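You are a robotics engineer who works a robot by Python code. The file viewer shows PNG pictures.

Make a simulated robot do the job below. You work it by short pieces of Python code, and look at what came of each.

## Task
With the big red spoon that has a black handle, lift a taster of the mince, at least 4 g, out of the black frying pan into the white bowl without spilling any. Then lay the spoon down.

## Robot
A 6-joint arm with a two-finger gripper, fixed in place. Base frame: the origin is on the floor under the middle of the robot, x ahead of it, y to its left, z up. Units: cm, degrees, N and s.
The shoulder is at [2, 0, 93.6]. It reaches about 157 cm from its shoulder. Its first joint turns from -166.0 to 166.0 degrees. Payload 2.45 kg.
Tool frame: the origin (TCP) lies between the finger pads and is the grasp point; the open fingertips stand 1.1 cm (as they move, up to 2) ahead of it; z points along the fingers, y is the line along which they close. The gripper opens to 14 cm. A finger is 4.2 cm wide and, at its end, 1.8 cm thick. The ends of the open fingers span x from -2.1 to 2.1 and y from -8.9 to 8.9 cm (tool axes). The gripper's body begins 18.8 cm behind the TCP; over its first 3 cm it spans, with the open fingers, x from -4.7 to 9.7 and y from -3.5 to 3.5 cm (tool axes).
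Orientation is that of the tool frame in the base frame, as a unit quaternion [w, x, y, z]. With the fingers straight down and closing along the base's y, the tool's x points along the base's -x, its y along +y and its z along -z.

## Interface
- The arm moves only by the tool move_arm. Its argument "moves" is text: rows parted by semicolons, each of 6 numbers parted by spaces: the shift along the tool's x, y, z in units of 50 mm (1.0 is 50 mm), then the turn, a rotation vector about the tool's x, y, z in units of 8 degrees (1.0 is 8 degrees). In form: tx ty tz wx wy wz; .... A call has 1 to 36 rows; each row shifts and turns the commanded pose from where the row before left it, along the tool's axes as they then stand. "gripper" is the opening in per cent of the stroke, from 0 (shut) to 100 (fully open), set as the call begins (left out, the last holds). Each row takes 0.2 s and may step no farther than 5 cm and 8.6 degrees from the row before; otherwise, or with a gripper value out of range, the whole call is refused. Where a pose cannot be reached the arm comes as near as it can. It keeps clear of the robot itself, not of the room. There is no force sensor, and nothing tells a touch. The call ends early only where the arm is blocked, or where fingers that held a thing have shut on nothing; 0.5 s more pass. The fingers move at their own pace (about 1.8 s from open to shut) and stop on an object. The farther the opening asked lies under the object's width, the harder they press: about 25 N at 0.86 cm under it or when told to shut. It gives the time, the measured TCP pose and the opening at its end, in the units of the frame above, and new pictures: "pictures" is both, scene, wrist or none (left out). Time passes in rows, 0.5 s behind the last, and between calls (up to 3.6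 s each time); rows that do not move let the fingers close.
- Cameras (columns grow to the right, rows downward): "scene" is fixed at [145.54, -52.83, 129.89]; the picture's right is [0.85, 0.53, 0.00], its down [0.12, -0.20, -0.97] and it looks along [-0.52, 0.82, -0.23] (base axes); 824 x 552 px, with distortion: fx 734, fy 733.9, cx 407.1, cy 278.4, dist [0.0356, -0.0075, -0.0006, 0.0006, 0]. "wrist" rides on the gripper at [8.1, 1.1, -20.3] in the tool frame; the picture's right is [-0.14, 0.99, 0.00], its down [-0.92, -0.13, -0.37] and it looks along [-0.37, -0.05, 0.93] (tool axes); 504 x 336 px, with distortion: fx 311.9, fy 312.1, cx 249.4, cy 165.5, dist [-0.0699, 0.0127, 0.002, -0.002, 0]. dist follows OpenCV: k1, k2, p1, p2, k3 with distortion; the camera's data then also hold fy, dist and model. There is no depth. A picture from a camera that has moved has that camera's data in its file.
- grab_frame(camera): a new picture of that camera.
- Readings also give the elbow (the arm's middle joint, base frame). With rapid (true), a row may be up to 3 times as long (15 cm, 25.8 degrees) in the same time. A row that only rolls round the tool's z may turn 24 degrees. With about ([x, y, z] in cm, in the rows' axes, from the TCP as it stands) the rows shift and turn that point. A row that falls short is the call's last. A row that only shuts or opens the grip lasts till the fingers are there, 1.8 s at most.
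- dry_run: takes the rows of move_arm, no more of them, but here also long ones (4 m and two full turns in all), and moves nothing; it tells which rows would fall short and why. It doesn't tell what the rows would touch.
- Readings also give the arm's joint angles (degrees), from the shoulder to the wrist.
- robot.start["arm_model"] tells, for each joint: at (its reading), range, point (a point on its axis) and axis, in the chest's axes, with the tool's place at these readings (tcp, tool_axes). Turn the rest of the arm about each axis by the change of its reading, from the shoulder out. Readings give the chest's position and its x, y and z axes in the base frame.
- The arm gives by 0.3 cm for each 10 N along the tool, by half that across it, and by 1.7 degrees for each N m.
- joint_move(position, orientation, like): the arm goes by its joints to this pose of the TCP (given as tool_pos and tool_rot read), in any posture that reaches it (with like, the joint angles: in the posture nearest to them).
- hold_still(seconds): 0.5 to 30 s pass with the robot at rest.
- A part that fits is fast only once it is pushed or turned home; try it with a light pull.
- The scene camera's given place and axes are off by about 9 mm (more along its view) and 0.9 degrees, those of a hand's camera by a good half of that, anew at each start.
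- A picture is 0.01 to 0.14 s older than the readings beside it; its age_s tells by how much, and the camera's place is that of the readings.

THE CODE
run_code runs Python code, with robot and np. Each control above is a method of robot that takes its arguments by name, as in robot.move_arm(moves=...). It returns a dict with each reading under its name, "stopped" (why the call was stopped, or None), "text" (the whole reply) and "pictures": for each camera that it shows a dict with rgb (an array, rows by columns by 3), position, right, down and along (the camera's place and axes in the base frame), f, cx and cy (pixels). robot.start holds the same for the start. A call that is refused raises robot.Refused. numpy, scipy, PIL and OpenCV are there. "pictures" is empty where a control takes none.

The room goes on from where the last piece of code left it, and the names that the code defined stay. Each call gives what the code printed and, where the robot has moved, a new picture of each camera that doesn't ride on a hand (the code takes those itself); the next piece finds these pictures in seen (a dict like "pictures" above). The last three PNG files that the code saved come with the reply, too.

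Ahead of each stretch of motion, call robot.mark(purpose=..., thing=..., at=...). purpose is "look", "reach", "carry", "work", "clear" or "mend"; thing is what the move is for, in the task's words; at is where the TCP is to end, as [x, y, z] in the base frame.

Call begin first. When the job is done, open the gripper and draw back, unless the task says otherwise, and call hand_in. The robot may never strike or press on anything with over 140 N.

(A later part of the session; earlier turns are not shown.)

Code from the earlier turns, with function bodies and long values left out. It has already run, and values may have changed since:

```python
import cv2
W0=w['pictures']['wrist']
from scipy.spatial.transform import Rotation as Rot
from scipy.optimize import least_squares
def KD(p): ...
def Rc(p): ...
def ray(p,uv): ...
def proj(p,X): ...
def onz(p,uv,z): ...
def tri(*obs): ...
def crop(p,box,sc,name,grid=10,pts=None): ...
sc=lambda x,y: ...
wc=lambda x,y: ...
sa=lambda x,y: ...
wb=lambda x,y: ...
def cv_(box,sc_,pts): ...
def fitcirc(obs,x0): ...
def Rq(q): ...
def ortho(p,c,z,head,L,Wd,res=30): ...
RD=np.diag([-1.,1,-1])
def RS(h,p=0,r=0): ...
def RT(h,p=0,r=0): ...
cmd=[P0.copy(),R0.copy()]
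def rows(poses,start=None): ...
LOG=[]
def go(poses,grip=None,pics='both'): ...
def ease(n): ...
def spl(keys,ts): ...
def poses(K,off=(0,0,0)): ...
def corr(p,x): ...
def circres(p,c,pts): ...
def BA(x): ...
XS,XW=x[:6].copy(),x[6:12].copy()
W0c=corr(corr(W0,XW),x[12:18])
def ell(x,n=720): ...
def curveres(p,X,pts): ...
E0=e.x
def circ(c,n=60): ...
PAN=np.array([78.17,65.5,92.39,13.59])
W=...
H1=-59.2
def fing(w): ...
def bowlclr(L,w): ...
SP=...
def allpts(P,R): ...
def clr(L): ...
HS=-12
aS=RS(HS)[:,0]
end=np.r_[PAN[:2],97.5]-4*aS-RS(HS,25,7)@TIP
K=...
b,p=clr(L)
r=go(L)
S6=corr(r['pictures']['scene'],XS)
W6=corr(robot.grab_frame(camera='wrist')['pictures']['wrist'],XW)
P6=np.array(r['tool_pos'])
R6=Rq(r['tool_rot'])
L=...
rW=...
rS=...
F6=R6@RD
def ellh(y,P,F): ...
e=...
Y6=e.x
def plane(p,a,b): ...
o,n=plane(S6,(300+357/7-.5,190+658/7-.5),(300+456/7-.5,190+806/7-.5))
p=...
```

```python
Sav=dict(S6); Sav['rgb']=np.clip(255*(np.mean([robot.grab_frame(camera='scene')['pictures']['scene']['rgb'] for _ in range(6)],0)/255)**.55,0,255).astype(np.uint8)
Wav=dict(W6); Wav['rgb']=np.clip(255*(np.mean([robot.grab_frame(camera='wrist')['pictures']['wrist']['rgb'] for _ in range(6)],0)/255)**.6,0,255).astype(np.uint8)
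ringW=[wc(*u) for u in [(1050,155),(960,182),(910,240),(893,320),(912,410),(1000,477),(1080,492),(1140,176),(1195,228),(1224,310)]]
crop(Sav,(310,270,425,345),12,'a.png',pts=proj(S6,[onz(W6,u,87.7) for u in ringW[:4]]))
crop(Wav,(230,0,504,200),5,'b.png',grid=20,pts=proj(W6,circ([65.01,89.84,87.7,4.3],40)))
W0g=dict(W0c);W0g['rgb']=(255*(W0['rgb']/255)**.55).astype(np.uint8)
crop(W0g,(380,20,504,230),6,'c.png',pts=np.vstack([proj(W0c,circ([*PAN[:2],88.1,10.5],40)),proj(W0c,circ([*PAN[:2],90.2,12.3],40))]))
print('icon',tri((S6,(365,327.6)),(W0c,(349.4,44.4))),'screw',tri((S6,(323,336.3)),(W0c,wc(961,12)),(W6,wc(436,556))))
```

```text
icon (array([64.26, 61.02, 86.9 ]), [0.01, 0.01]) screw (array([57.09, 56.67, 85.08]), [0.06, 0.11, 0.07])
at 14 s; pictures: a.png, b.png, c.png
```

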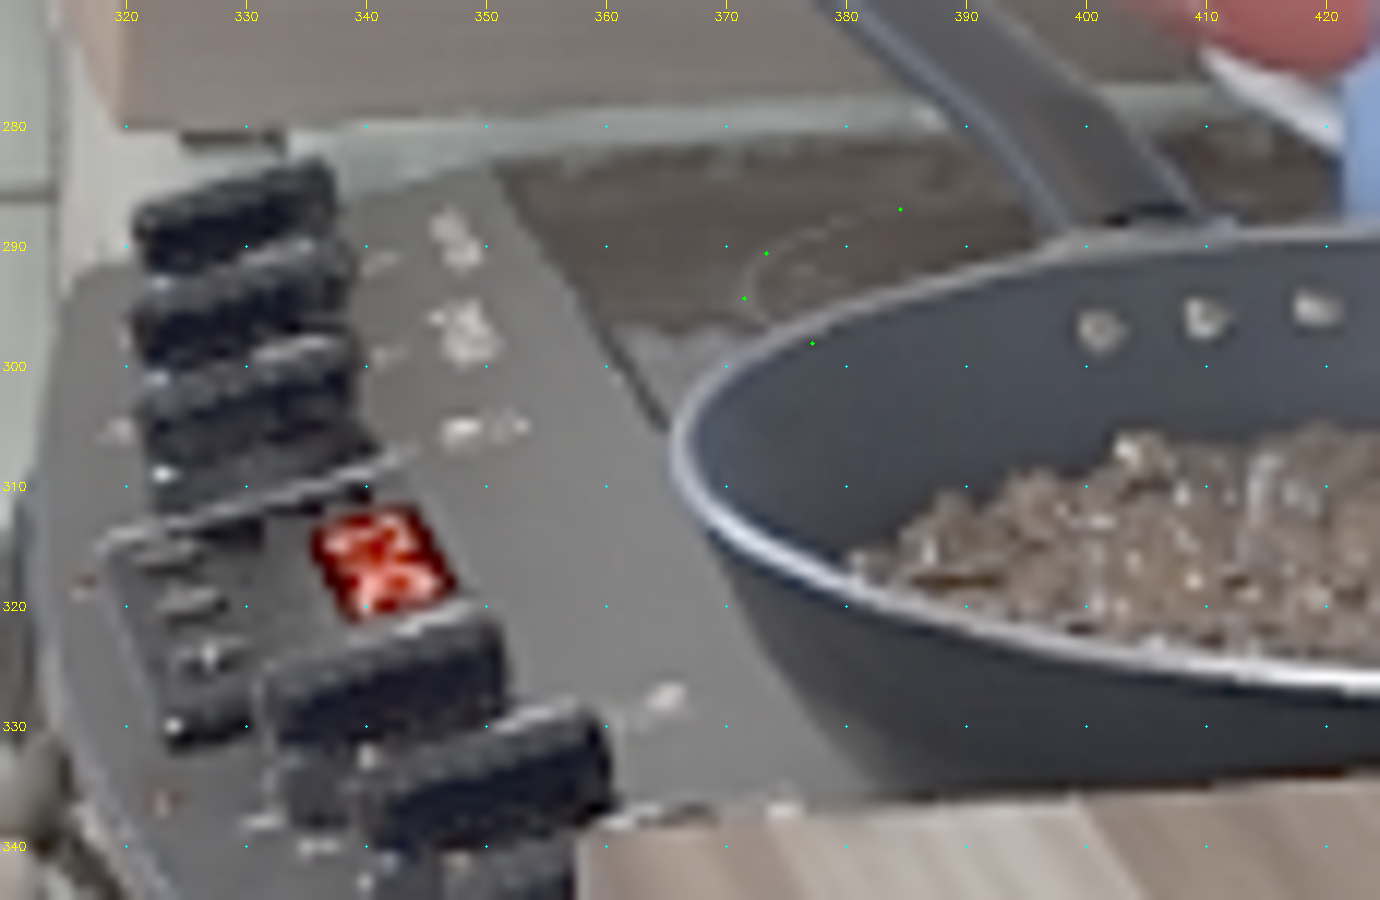

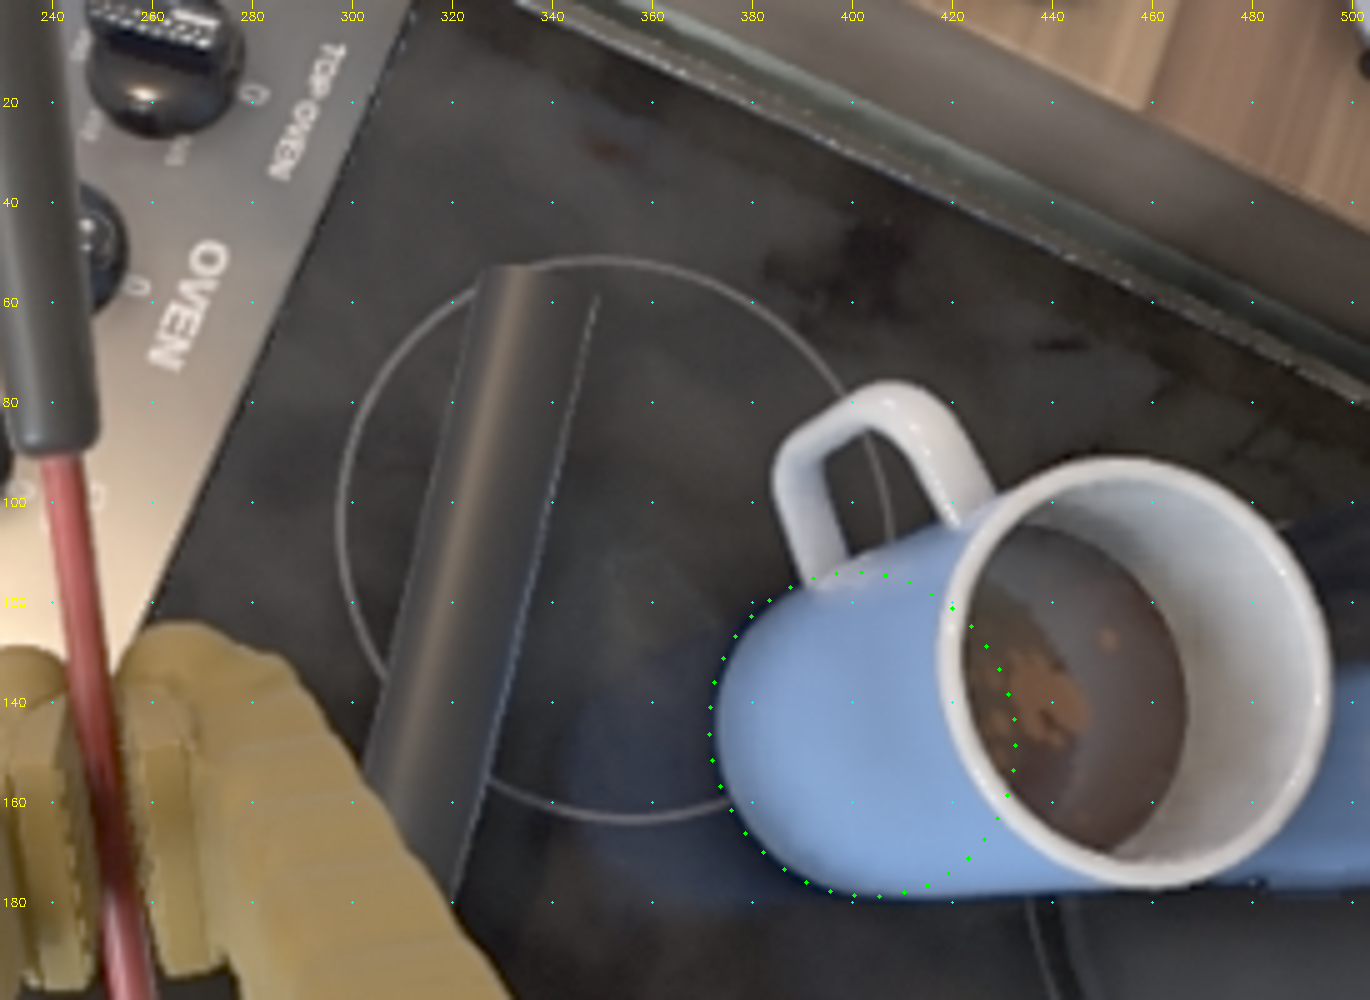

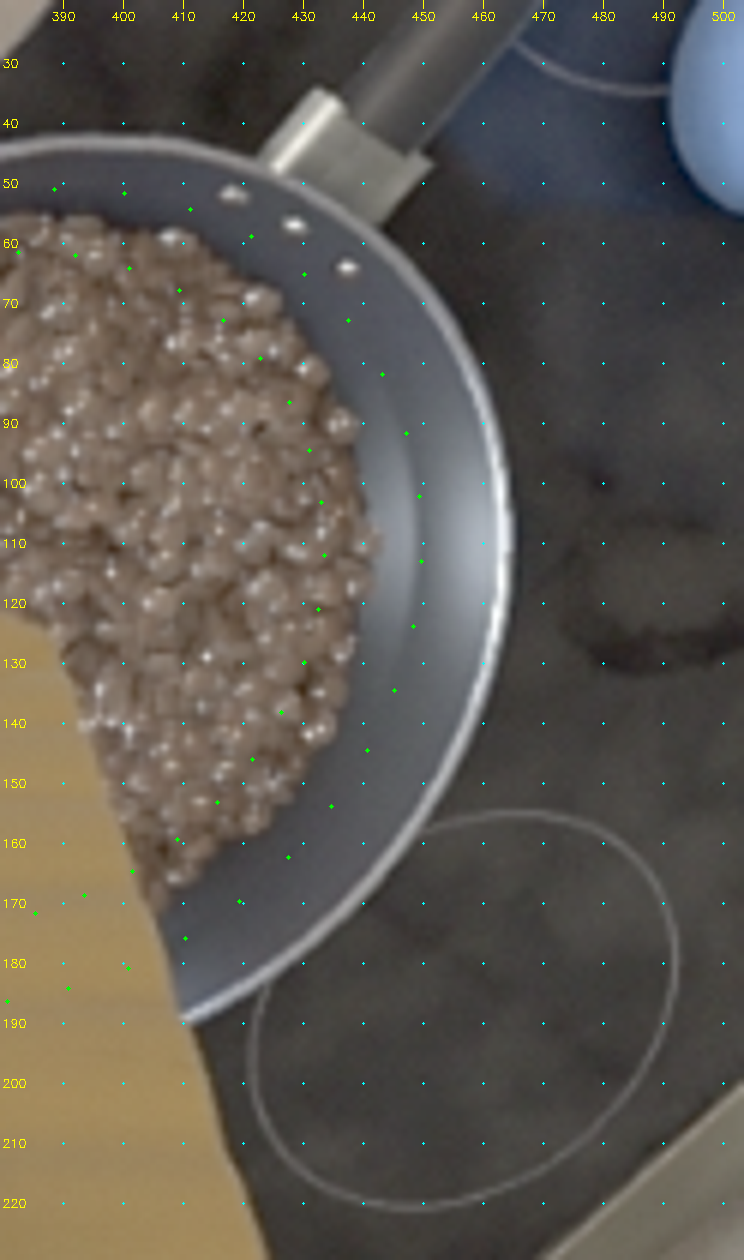

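```python
def headpts(d=1.6,n=2,t0=.15):
    k,t=np.meshgrid(np.linspace(0,1,30),np.linspace(0,2*np.pi,121)); k=k.ravel();t=t.ravel()
    return np.c_[5.15*k*np.cos(t),3.3*k*np.sin(t),-t0-(d-t0)*(1-k**n)-.11*(k*np.cos(t))**2]
sil=cv_((230,215),9,[(218,230),(200,320),(195,420),(198,520),(208,640),(232,760),(272,880),(325,980),(385,1070)])
for d in(1.3,1.45,1.6):
  for n in(2,2.5,3):
    c=proj(W6,P6+(Y6[:3]+headpts(d,n)@RS(*Y6[3:]).T)@F6.T)
    print(d,n,np.array([c[abs(c[:,1]-v)<1,0].min()-u for u,v in sil]).round(1))
HP=headpts(1.5,2.3)
for p in(20,25,30,35,40,45):
    X=(HP-[5.15,0,-.11])@RS(0,p).T; print(p,X[X[:,2].argmin()])
def setrel(Y):
    global RREL,TREL,SP
    RREL=RS(*Y[3:]); TREL=Y[:3]+RREL@[5.15,0,-.11]
    ax=np.array([[u,-.15+s,-.1+u*.079+z] for u in np.linspace(-17.5,6,24) for s,z in((-.75,0),(.75,0),(0,1.2),(0,-1.2))])
    SP=np.vstack([ax,Y[:3]+HP[::7]@RREL.T])
setrel(Y6)
def hp(K):
    out=[]
    for k in np.array(K,float):
        F=RS(*k[3:])@RREL.T; out.append((k[:3]-F@TREL,F@RD))
    return out
def tipnow(P,R):
    F=R@RD; return np.r_[P+F@TREL,Rot.from_matrix(F@RREL).as_euler('ZYX',degrees=True)]
def fing(w):
    return np.array([[xx,sg*(w/2+f*(2.8+(1-zz)*.06)),zz] for xx in np.linspace(-2.1,2.1,5) for sg in(-1,1) for f in(0,.5,1) for zz in np.linspace(-18,1.5,30)])
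k0=tipnow(*cmd); print(k0)
def key(d,z,p,ro=0): return [*(PAN[:2]+d*aS[:2]),z,HS,p,ro]
L=hp([key(-6.5,91,42),key(-4,88,40),key(3,88,37),key(9.8,88.1,33),key(10.5,89,20),key(10,92,8),key(7,97,-3)])
clr(L)
for P,R in L: print(P,'ball',P-32*R[:,2],'lowest finger',(P+fing(.3)@R.T)[:,2].min().round(1))
```

```text
1.3 2 [ 2.8  3.5  3.4  3.3  3.6  3.5  3.   1.7 -0.3]
1.3 2.5 [ 1.9  2.4  2.3  2.2  2.5  2.4  2.   0.7 -0.4]
1.3 3 [ 1.1  1.4  1.4  1.3  1.6  1.6  1.1 -0.1 -0.8]
1.45 2 [ 2.2  2.6  2.2  1.9  2.1  2.1  2.2  1.  -0.3]
1.45 2.5 [ 1.2  1.3  0.9  0.7  1.   1.   0.9 -0.1 -0.7]
1.45 3 [ 0.3  0.2 -0.  -0.1  0.1  0.1 -0.2 -1.  -1.1]
1.6 2 [ 1.6  1.6  0.9  0.4  0.5  0.8  1.1  0.4 -0.4]
1.6 2.5 [ 0.5  0.2 -0.5 -0.8 -0.5 -0.5 -0.3 -0.9 -1. ]
1.6 3 [-0.6 -1.  -1.5 -1.7 -1.4 -1.5 -1.4 -1.9 -1.5]
20 [-1.61  0.   -0.27]
25 [-0.86  0.   -0.16]
30 [-0.07  0.   -0.13]
35 [-0.09  0.   -0.12]
40 [-0.1   0.   -0.11]
45 [-0.11  0.   -0.11]
[ 74.88  66.67  98.64  -8.21  21.76 -69.96]
bowl [27.2 25.7 19.7 14.2 13.7 12.9 14.2] 
pan rim [2.3 2.  2.6 2.2 0.3 0.4 2. ]
[ 60.52  69.48 102.02] ball [ 59.27  37.72 105.71] lowest finger 98.3
[62.6  69.04 98.61] ball [ 61.22  37.3  102.48] lowest finger 94.9
[68.92 67.7  97.97] ball [ 67.33  36.01 102.11] lowest finger 94.2
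[74.92 66.42 97.17] ball [ 73.04  34.79 101.65] lowest finger 93.4
[73.94 66.63 94.88] ball [ 70.95  35.24 100.31] lowest finger 91.1
[72.58 66.92 94.66] ball [ 68.41  35.78 100.72] lowest finger 91.1
[69.43 67.59 96.6 ] ball [ 64.08  36.7  103.01] lowest finger 93.4
at 14 s; pictures: none, as the robot has not moved
```

```python
HP=headpts(1.5,2.7); setrel(Y6)
L=hp(spl([k0,key(-5.5,90.6,43)],[0,15])); b,p=clr(L); assert p>1.5
robot.mark(purpose='work',thing='mince in the black frying pan',at=L[-1][0].round(1).tolist())
r=go(L)
def look(r,sbox=(330,200,520,345),ssc=7,wbox=(170,100,370,336),wsc=5,ov=True):
    global S,W,P,R
    S=corr(r['pictures']['scene'],XS);W=corr(robot.grab_frame(camera='wrist')['pictures']['wrist'],XW)
    P=np.array(r['tool_pos']);R=Rq(r['tool_rot']); print('tip',tipnow(P,R))
    E=ellh(Y6,P,R@RD)[::24]
    crop(W,(0,0,504,336),2,'a.png',grid=0)
    crop(S,sbox,ssc,'b.png',pts=proj(S,E) if ov else None,grid=0)
    crop(W,wbox,wsc,'c.png',pts=proj(W,E) if ov else None,grid=0)
look(r); S7,W7=S,W
```

```text
bowl [23.4 23.4 23.5 23.6 23.7 23.8 24.1 24.4 24.7 25.1 25.5 25.8 26.1 26.3 26.4] 
pan rim [6.5 6.3 6.1 5.8 5.4 5.1 4.8 4.5 4.2 3.8 3.6 3.3 3.1 2.9 2.9]
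time: 16.9
tool_pos: [61.65, 69.26, 101.8]
tool_rot: [-0.256, 0.313, 0.677, 0.615]
grip_width: 0.32
joint angles: [-32.7, 30.2, 0.0, 121.9, 118.9, 68.5, -18.3]
elbow: [35.01, 21.28, 151.54]
joints allow a turn about the tool's z of: [190.0, -150.0]
chest position: [-0.05, 0.01, 93.58]
chest axes: [[1.0, 0.0, -0.0001], [0.0, 1.0, -0.0001], [0.0001, 0.0001, 1.0]]
stopped None err [-0.04  0.03 -0.02] [-0.03 -0.3  -0.03]
tip [ 72.8   66.66  90.64 -12.    42.7    0.05]
at 17 s; pictures: scene, a.png, b.png, c.png
```

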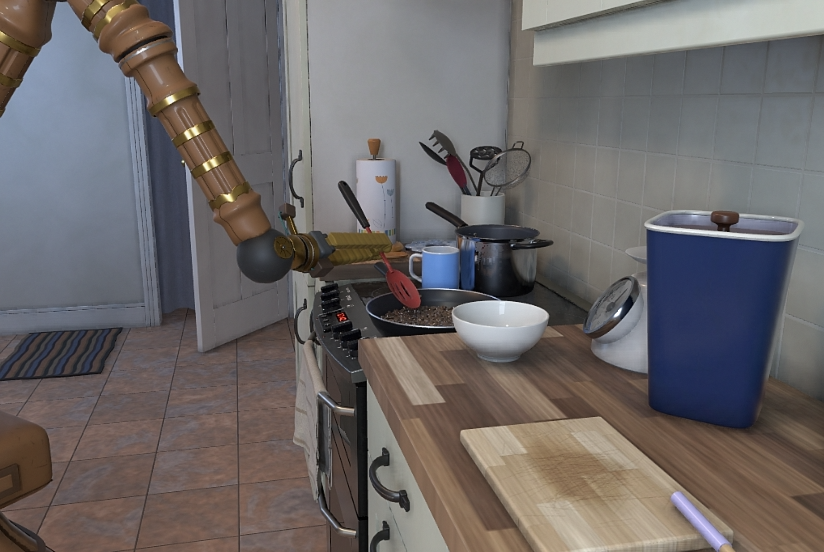

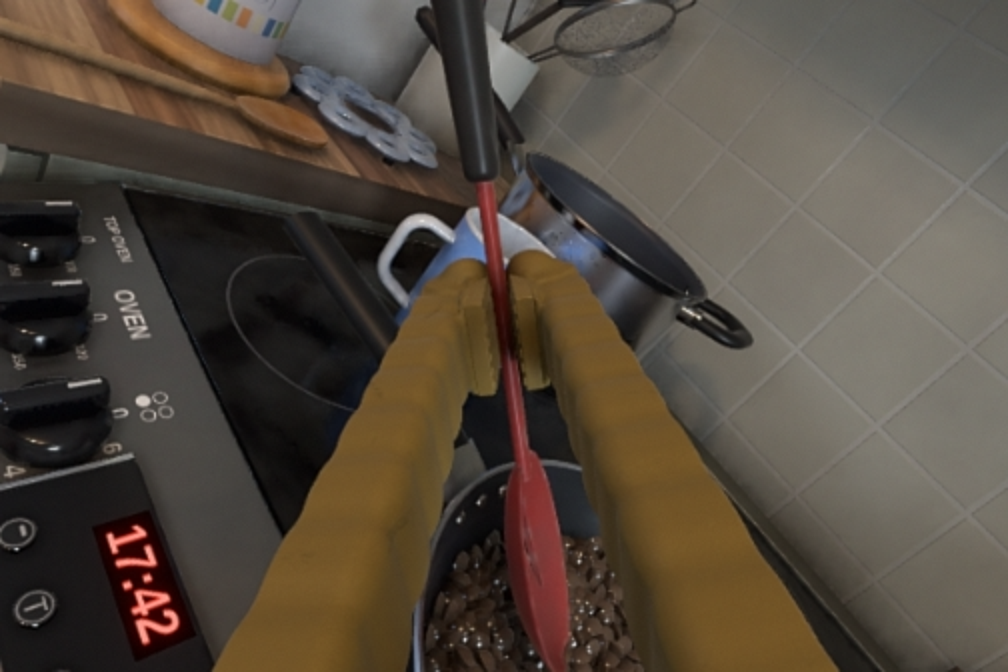

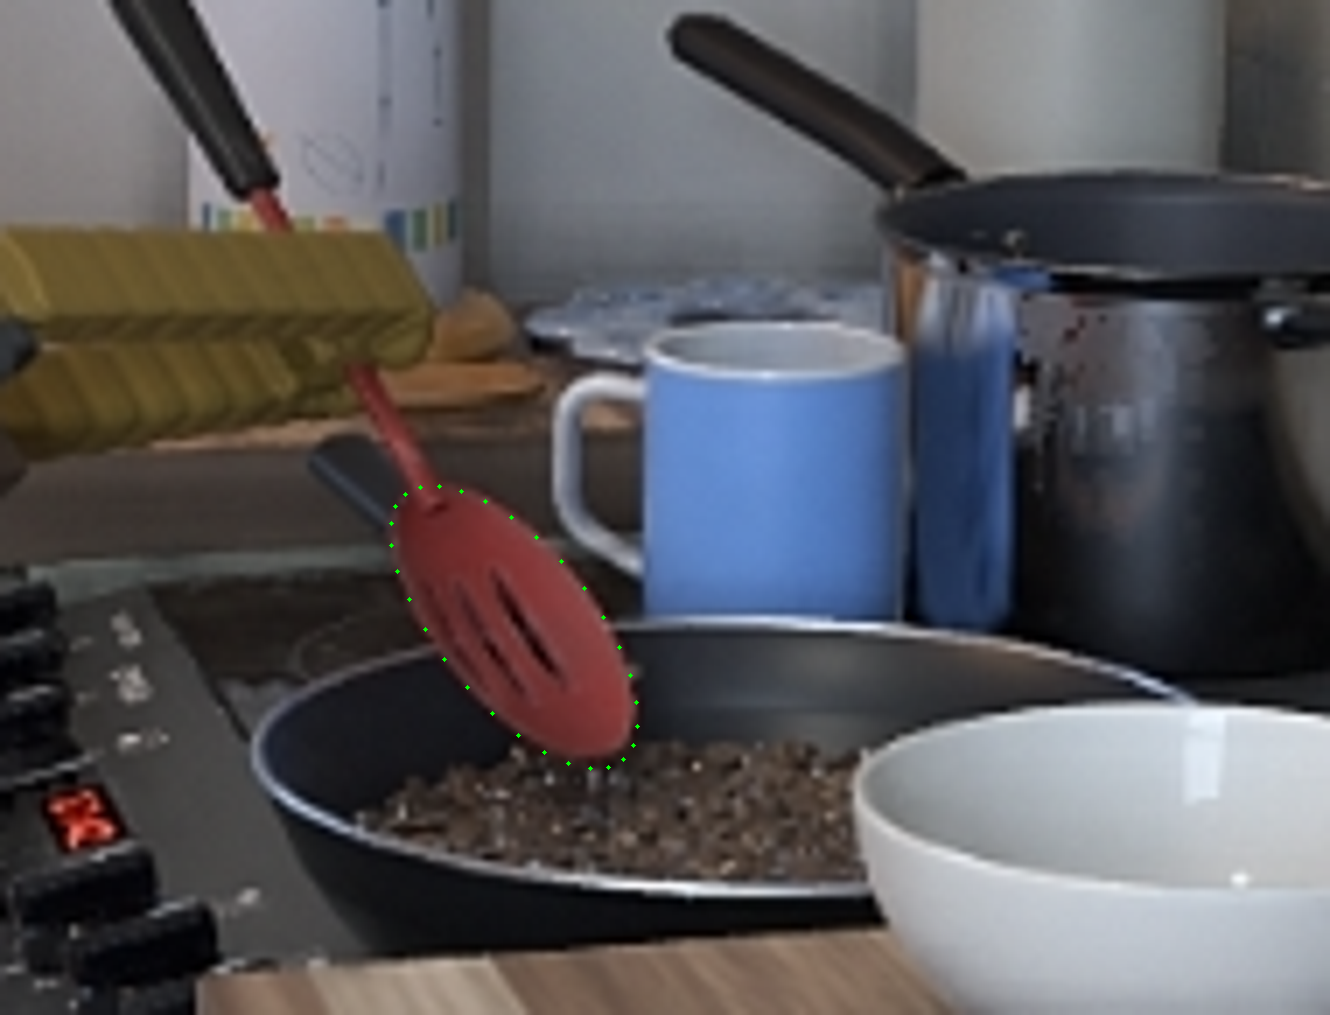

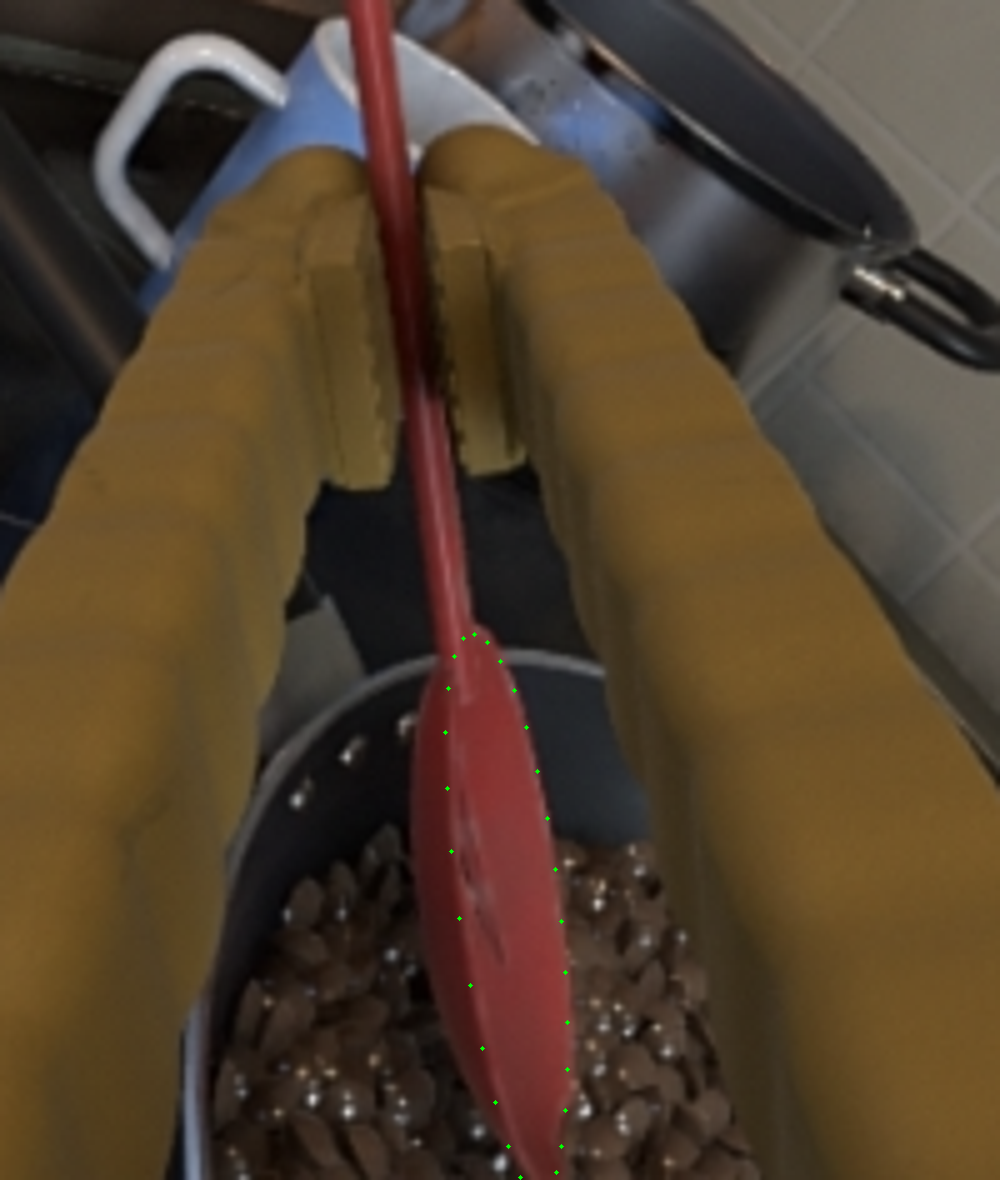

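```python
ring7=[(u/2-.5,v/2-.5) for u,v in [(275,256),(240,266),(227,293),(240,335),(280,375),(330,403)]]
print('ring',fitcirc([(W6,ringW),(W7,ring7)],[56,85,87.7,7]))
print('rivets',tri((W7,(170+301/5-.5,100+795/5-.5)),(W0c,wc(1257,157))))
L=hp(spl([key(-5.5,90.6,43),key(-3.6,88.35,42),key(-1.5,88.1,41)],[0,6,10])); b,p=clr(L)
robot.mark(purpose='work',thing='mince in the black frying pan',at=L[-1][0].round(1).tolist())
r=go(L); look(r)
```

```text
ring (array([57.75, 85.75, 87.66,  7.6 ]), np.float64(0.78))
rivets (array([66.47, 71.03, 91.2 ]), [0.02, 0.02])
bowl [26.3 26.2 26.  25.8 25.5 25.2 24.7 24.1 23.6 23.4] 
pan rim [2.8 2.8 2.7 2.7 2.8 2.9 3.2 3.2 2.8 2.7]
time: 19.2
tool_pos: [65.2, 68.4, 98.93]
tool_rot: [-0.245, 0.305, 0.685, 0.615]
grip_width: 0.32
joint angles: [-30.7, 33.3, 0.0, 119.3, 116.9, 69.1, -19.9]
elbow: [38.69, 21.71, 149.54]
joints allow a turn about the tool's z of: [190.0, -150.0]
chest position: [-0.05, 0.01, 93.58]
chest axes: [[1.0, 0.0, -0.0001], [0.0, 1.0, -0.0001], [0.0001, 0.0001, 1.0]]
stopped None err [-0.03 -0.08  0.01] [-0.33  0.    0.1 ]
tip [ 76.68  65.69  88.13 -12.19  40.93  -0.43]
at 19 s; pictures: scene, a.png, b.png, c.png
```

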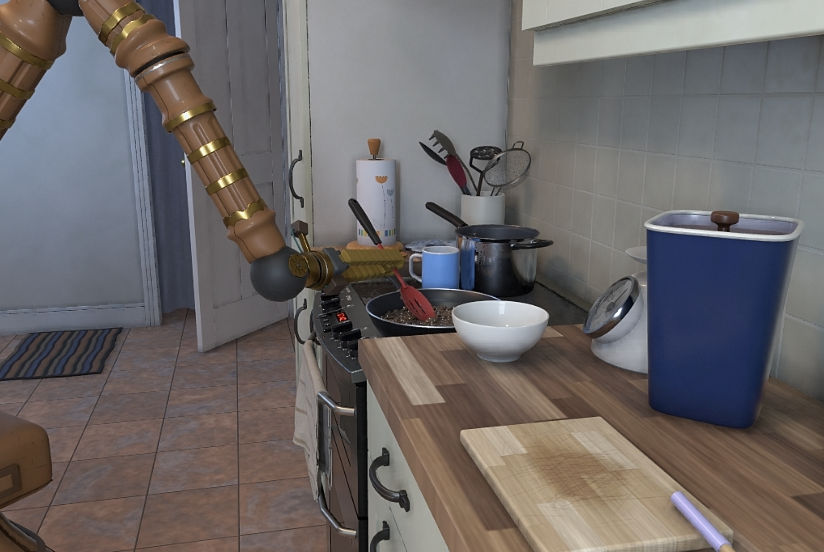

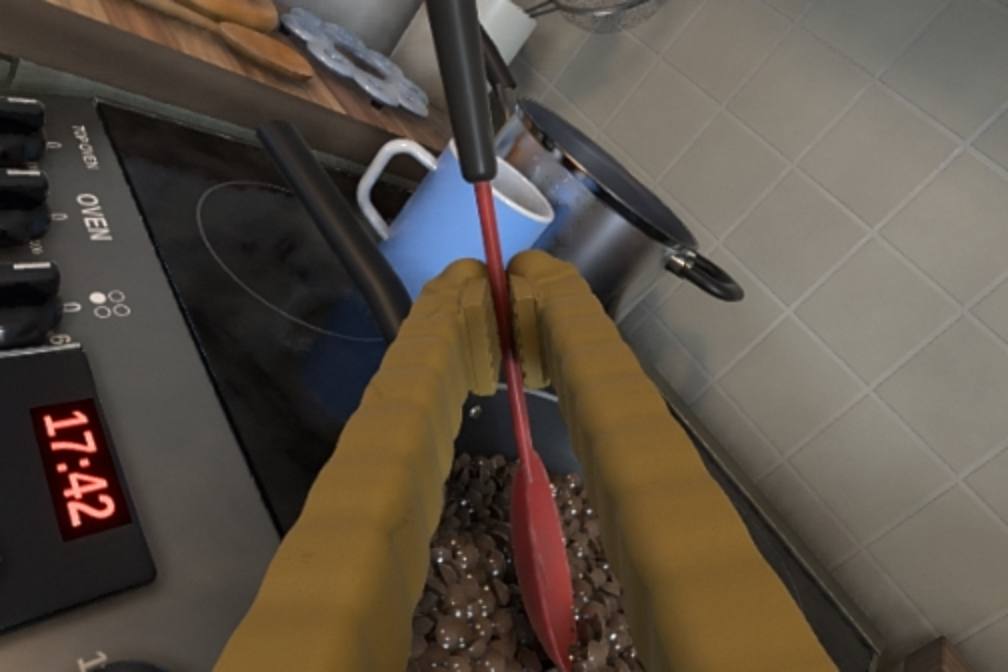

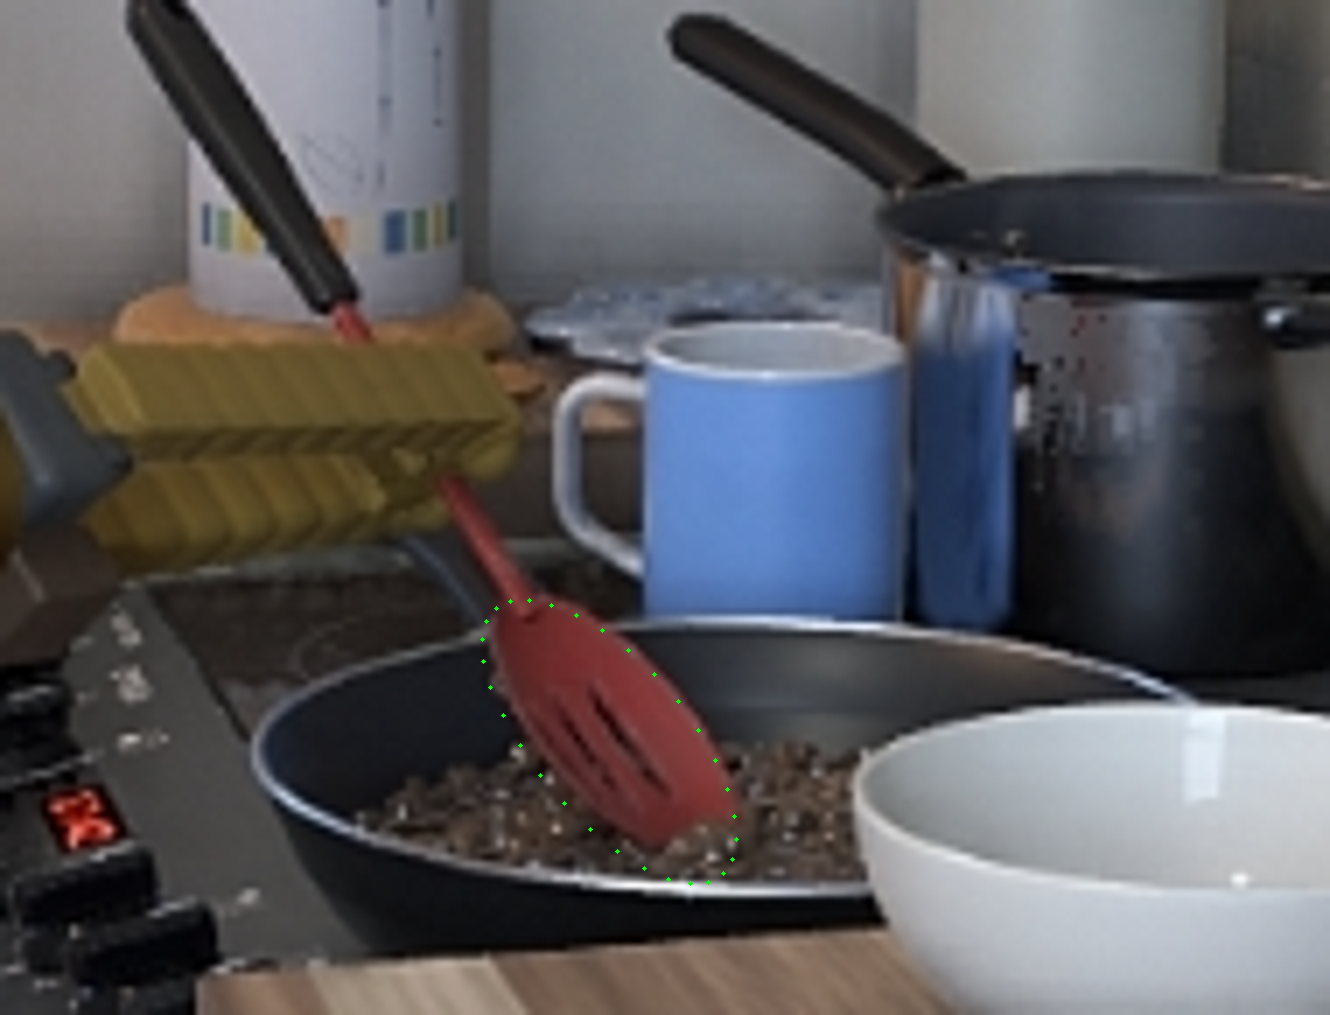

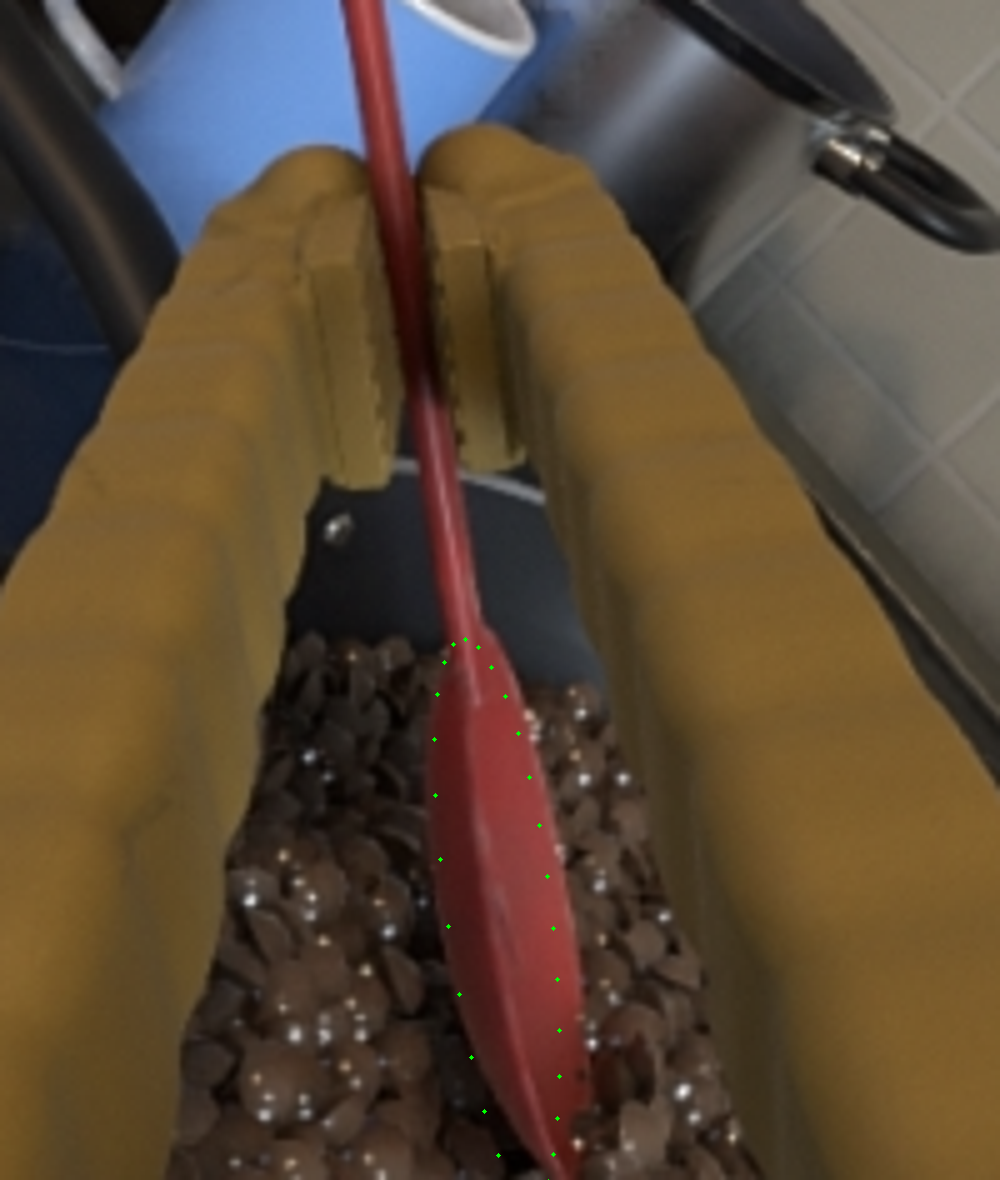

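```python
L=hp(spl([key(-1.5,88.1,41),key(1,88.3,39),key(8.8,88.35,34)],[0,4,14])); b,p=clr(L)
robot.mark(purpose='work',thing='mince in the black frying pan',at=L[-1][0].round(1).tolist())
r=go(L); look(r,ov=False)
```

```text
bowl [23.2 22.6 21.9 21.3 20.6 19.8 19.  18.2 17.4 16.6 16.  15.5 15.1 15. ] 
pan rim [2.7 2.6 2.6 2.8 3.1 3.  3.  2.9 2.9 2.8 2.7 2.6 2.6 2.6]
time: 22.8
tool_pos: [74.0, 66.63, 97.58]
tool_rot: [-0.201, 0.267, 0.703, 0.628]
grip_width: 0.24
joint angles: [-26.4, 37.1, 0.0, 111.9, 112.0, 68.7, -22.7]
elbow: [43.16, 20.41, 146.45]
joints allow a turn about the tool's z of: [190.0, -150.0]
chest position: [-0.05, 0.01, 93.58]
chest axes: [[1.0, 0.0, -0.0001], [0.0, 1.0, -0.0001], [0.0001, 0.0001, 1.0]]
stopped None err [-0.1   0.03 -0.07] [ 0.38 -0.24  0.25]
tip [ 86.73  63.82  88.31 -11.47  33.84   0.51]
at 23 s; pictures: scene, a.png, b.png, c.png
```

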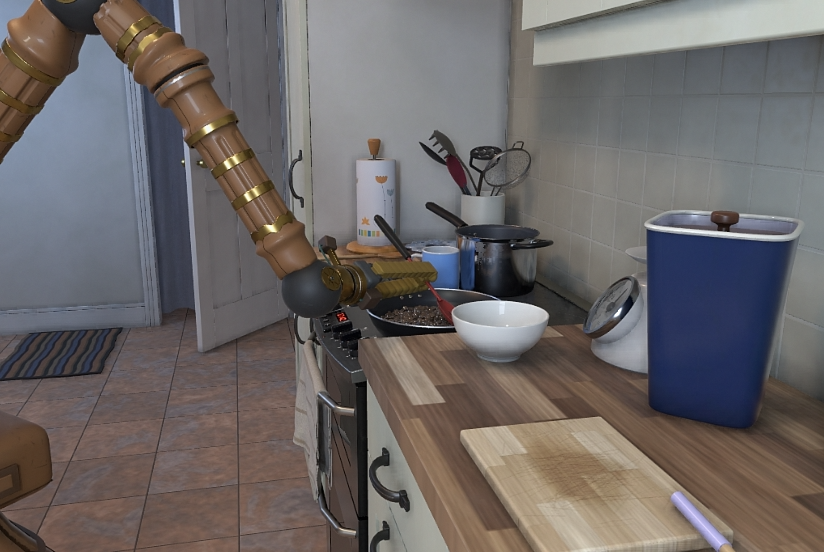

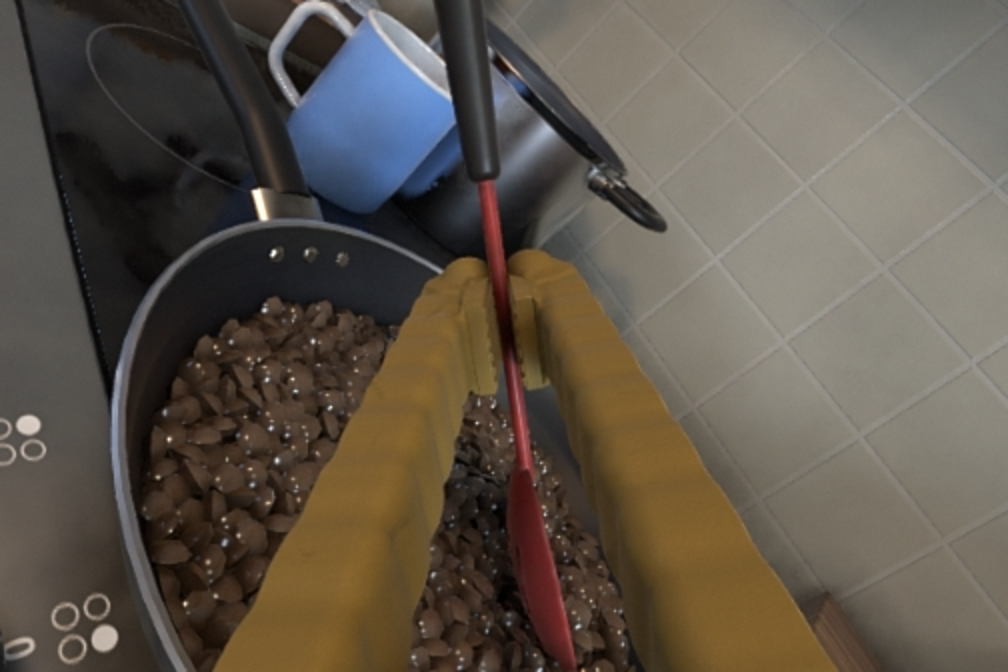

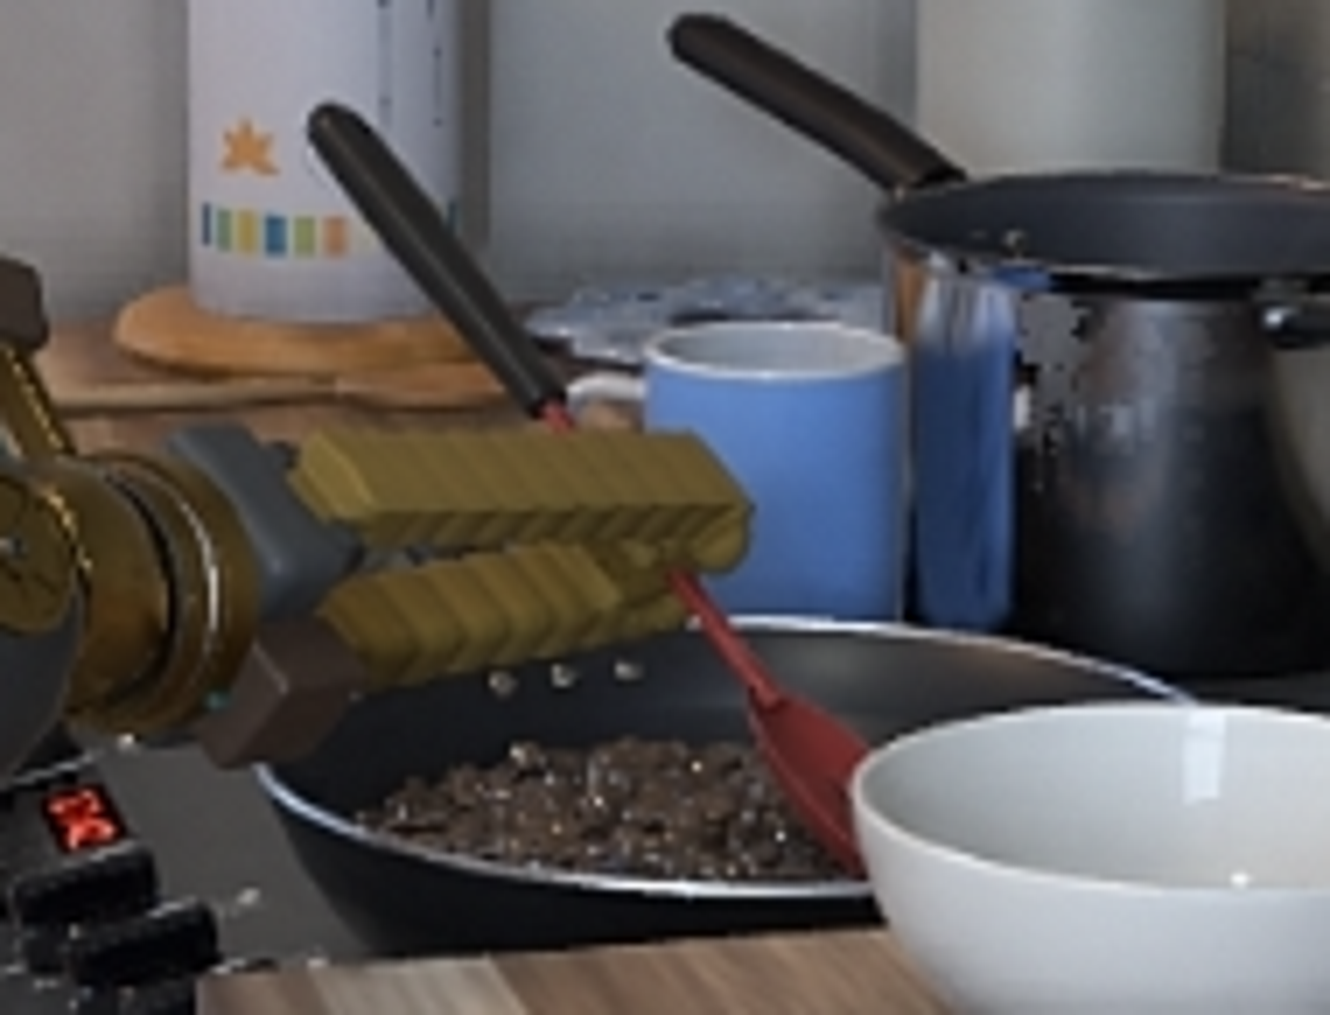

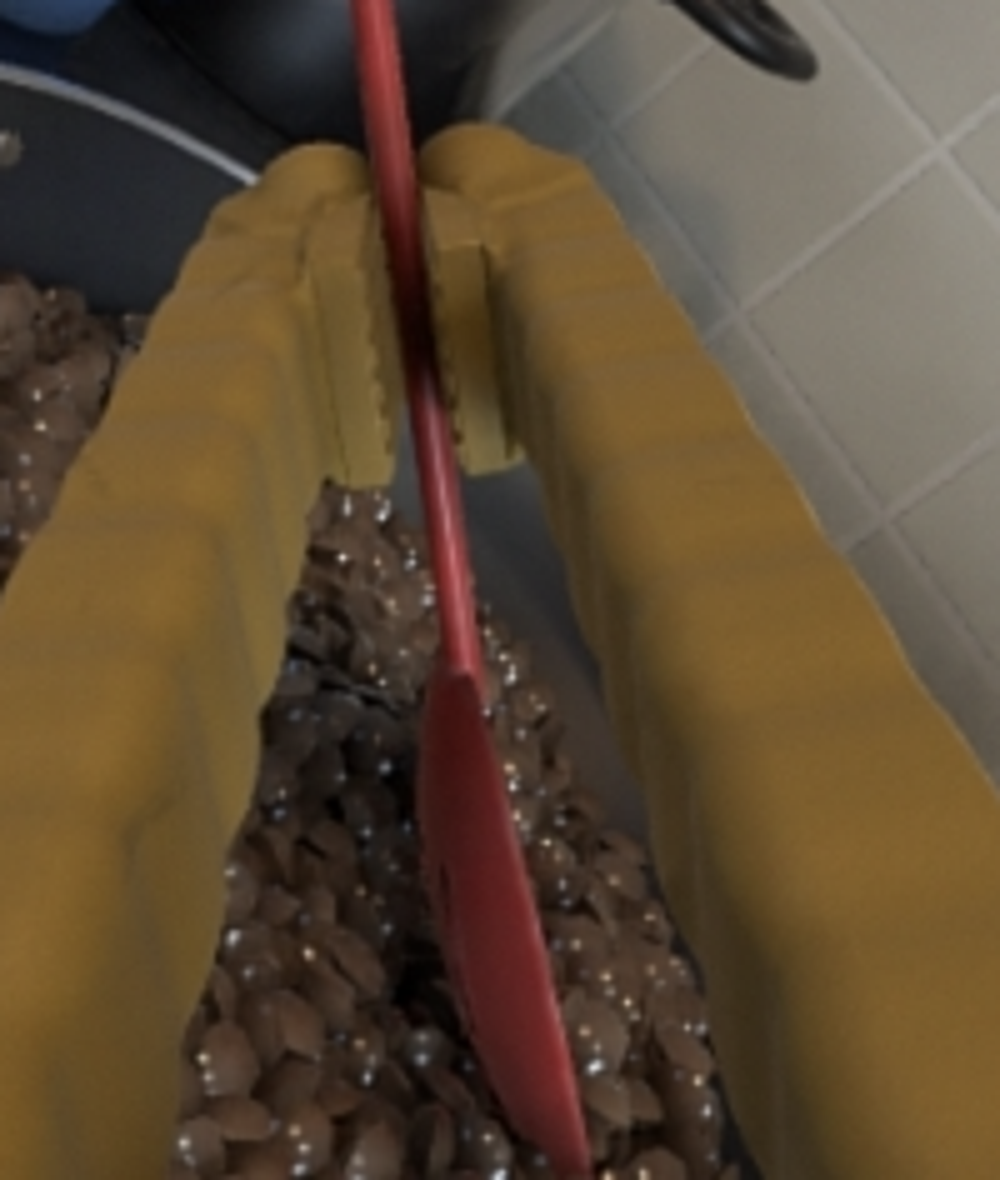

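```python
S9,W9,P9,R9=S,W,P,R
def camtool(p):
    q=dict(W7); q['rgb']=p['rgb']; return q
# fixed wrist camera in hand axes (mean over the views)
rel=[]
for rr in LOG:
    w_=corr(rr['pictures']['wrist'],XW); F=Rq(rr['tool_rot'])@RD; rel.append((F.T@(w_['position']-rr['tool_pos']),F.T@Rc(w_)))
WH=dict(W); WH['position']=np.mean([a for a,b in rel],0); WH['right'],WH['down'],WH['along']=Rot.from_matrix([b for a,b in rel]).mean().as_matrix().T
nr=cv_((170,100),5,[(475,680),(492,745),(511,820),(531,900),(552,990),(570,1080),(588,1170)])
sl=cv_((170,100),5,[(432,690),(419,760),(420,840),(435,930),(462,1020),(505,1110),(550,1175)])
def f(y):
    c=proj(WH,y[:3]+HP@RS(*y[3:]).T)
    E=ell(np.r_[y,E0[6:]])[360:]
    st=y[:3]+np.array([[-15.65,0,0.75]])@RS(*y[3:]).T
    return curveres(WH,E,nr)+[np.min(c[:,0]+.3*(c[:,1]-v)**2)-u for u,v in sl]+[(y[0]-10.81)/.1,(y[2]-.67)/.4]+list(proj(WH,st)[0]-(243.3,90))
for r0 in(-95,-110):
    e=least_squares(f,[10.8,.6,.67,5,-3,r0],diff_step=1e-3); print(e.x,np.std(e.fun))
Y9=e.x
print(Y6[:3]+np.array([[-15.65,0,0.75]])@RS(*Y6[3:]).T)
WH['rgb']=(255*(W['rgb']/255)**.6).astype(np.uint8)
crop(WH,(220,210,330,336),8,'a.png',pts=proj(WH,ell(np.r_[Y9,E0[6:]])[::20]),grid=0)
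crop(S,(365,205,475,335),8,'b.png',pts=proj(S,np.vstack([ellh(Y9,P,R@RD)[::20],P+(Y9[:3]+np.array([[-15.65,0,.75],[-28,0,1.4]])@RS(*Y9[3:]).T)@(R@RD).T])),grid=0)
```

```text
[ 10.79   0.66   0.52   4.42  -6.26 -96.56] 0.3506782361126049
[ 10.78   0.66   0.52   4.39  -6.06 -96.54] 0.3528599413943281
[[-4.84  0.04  0.07]]
at 23 s; pictures: a.png, b.png
```

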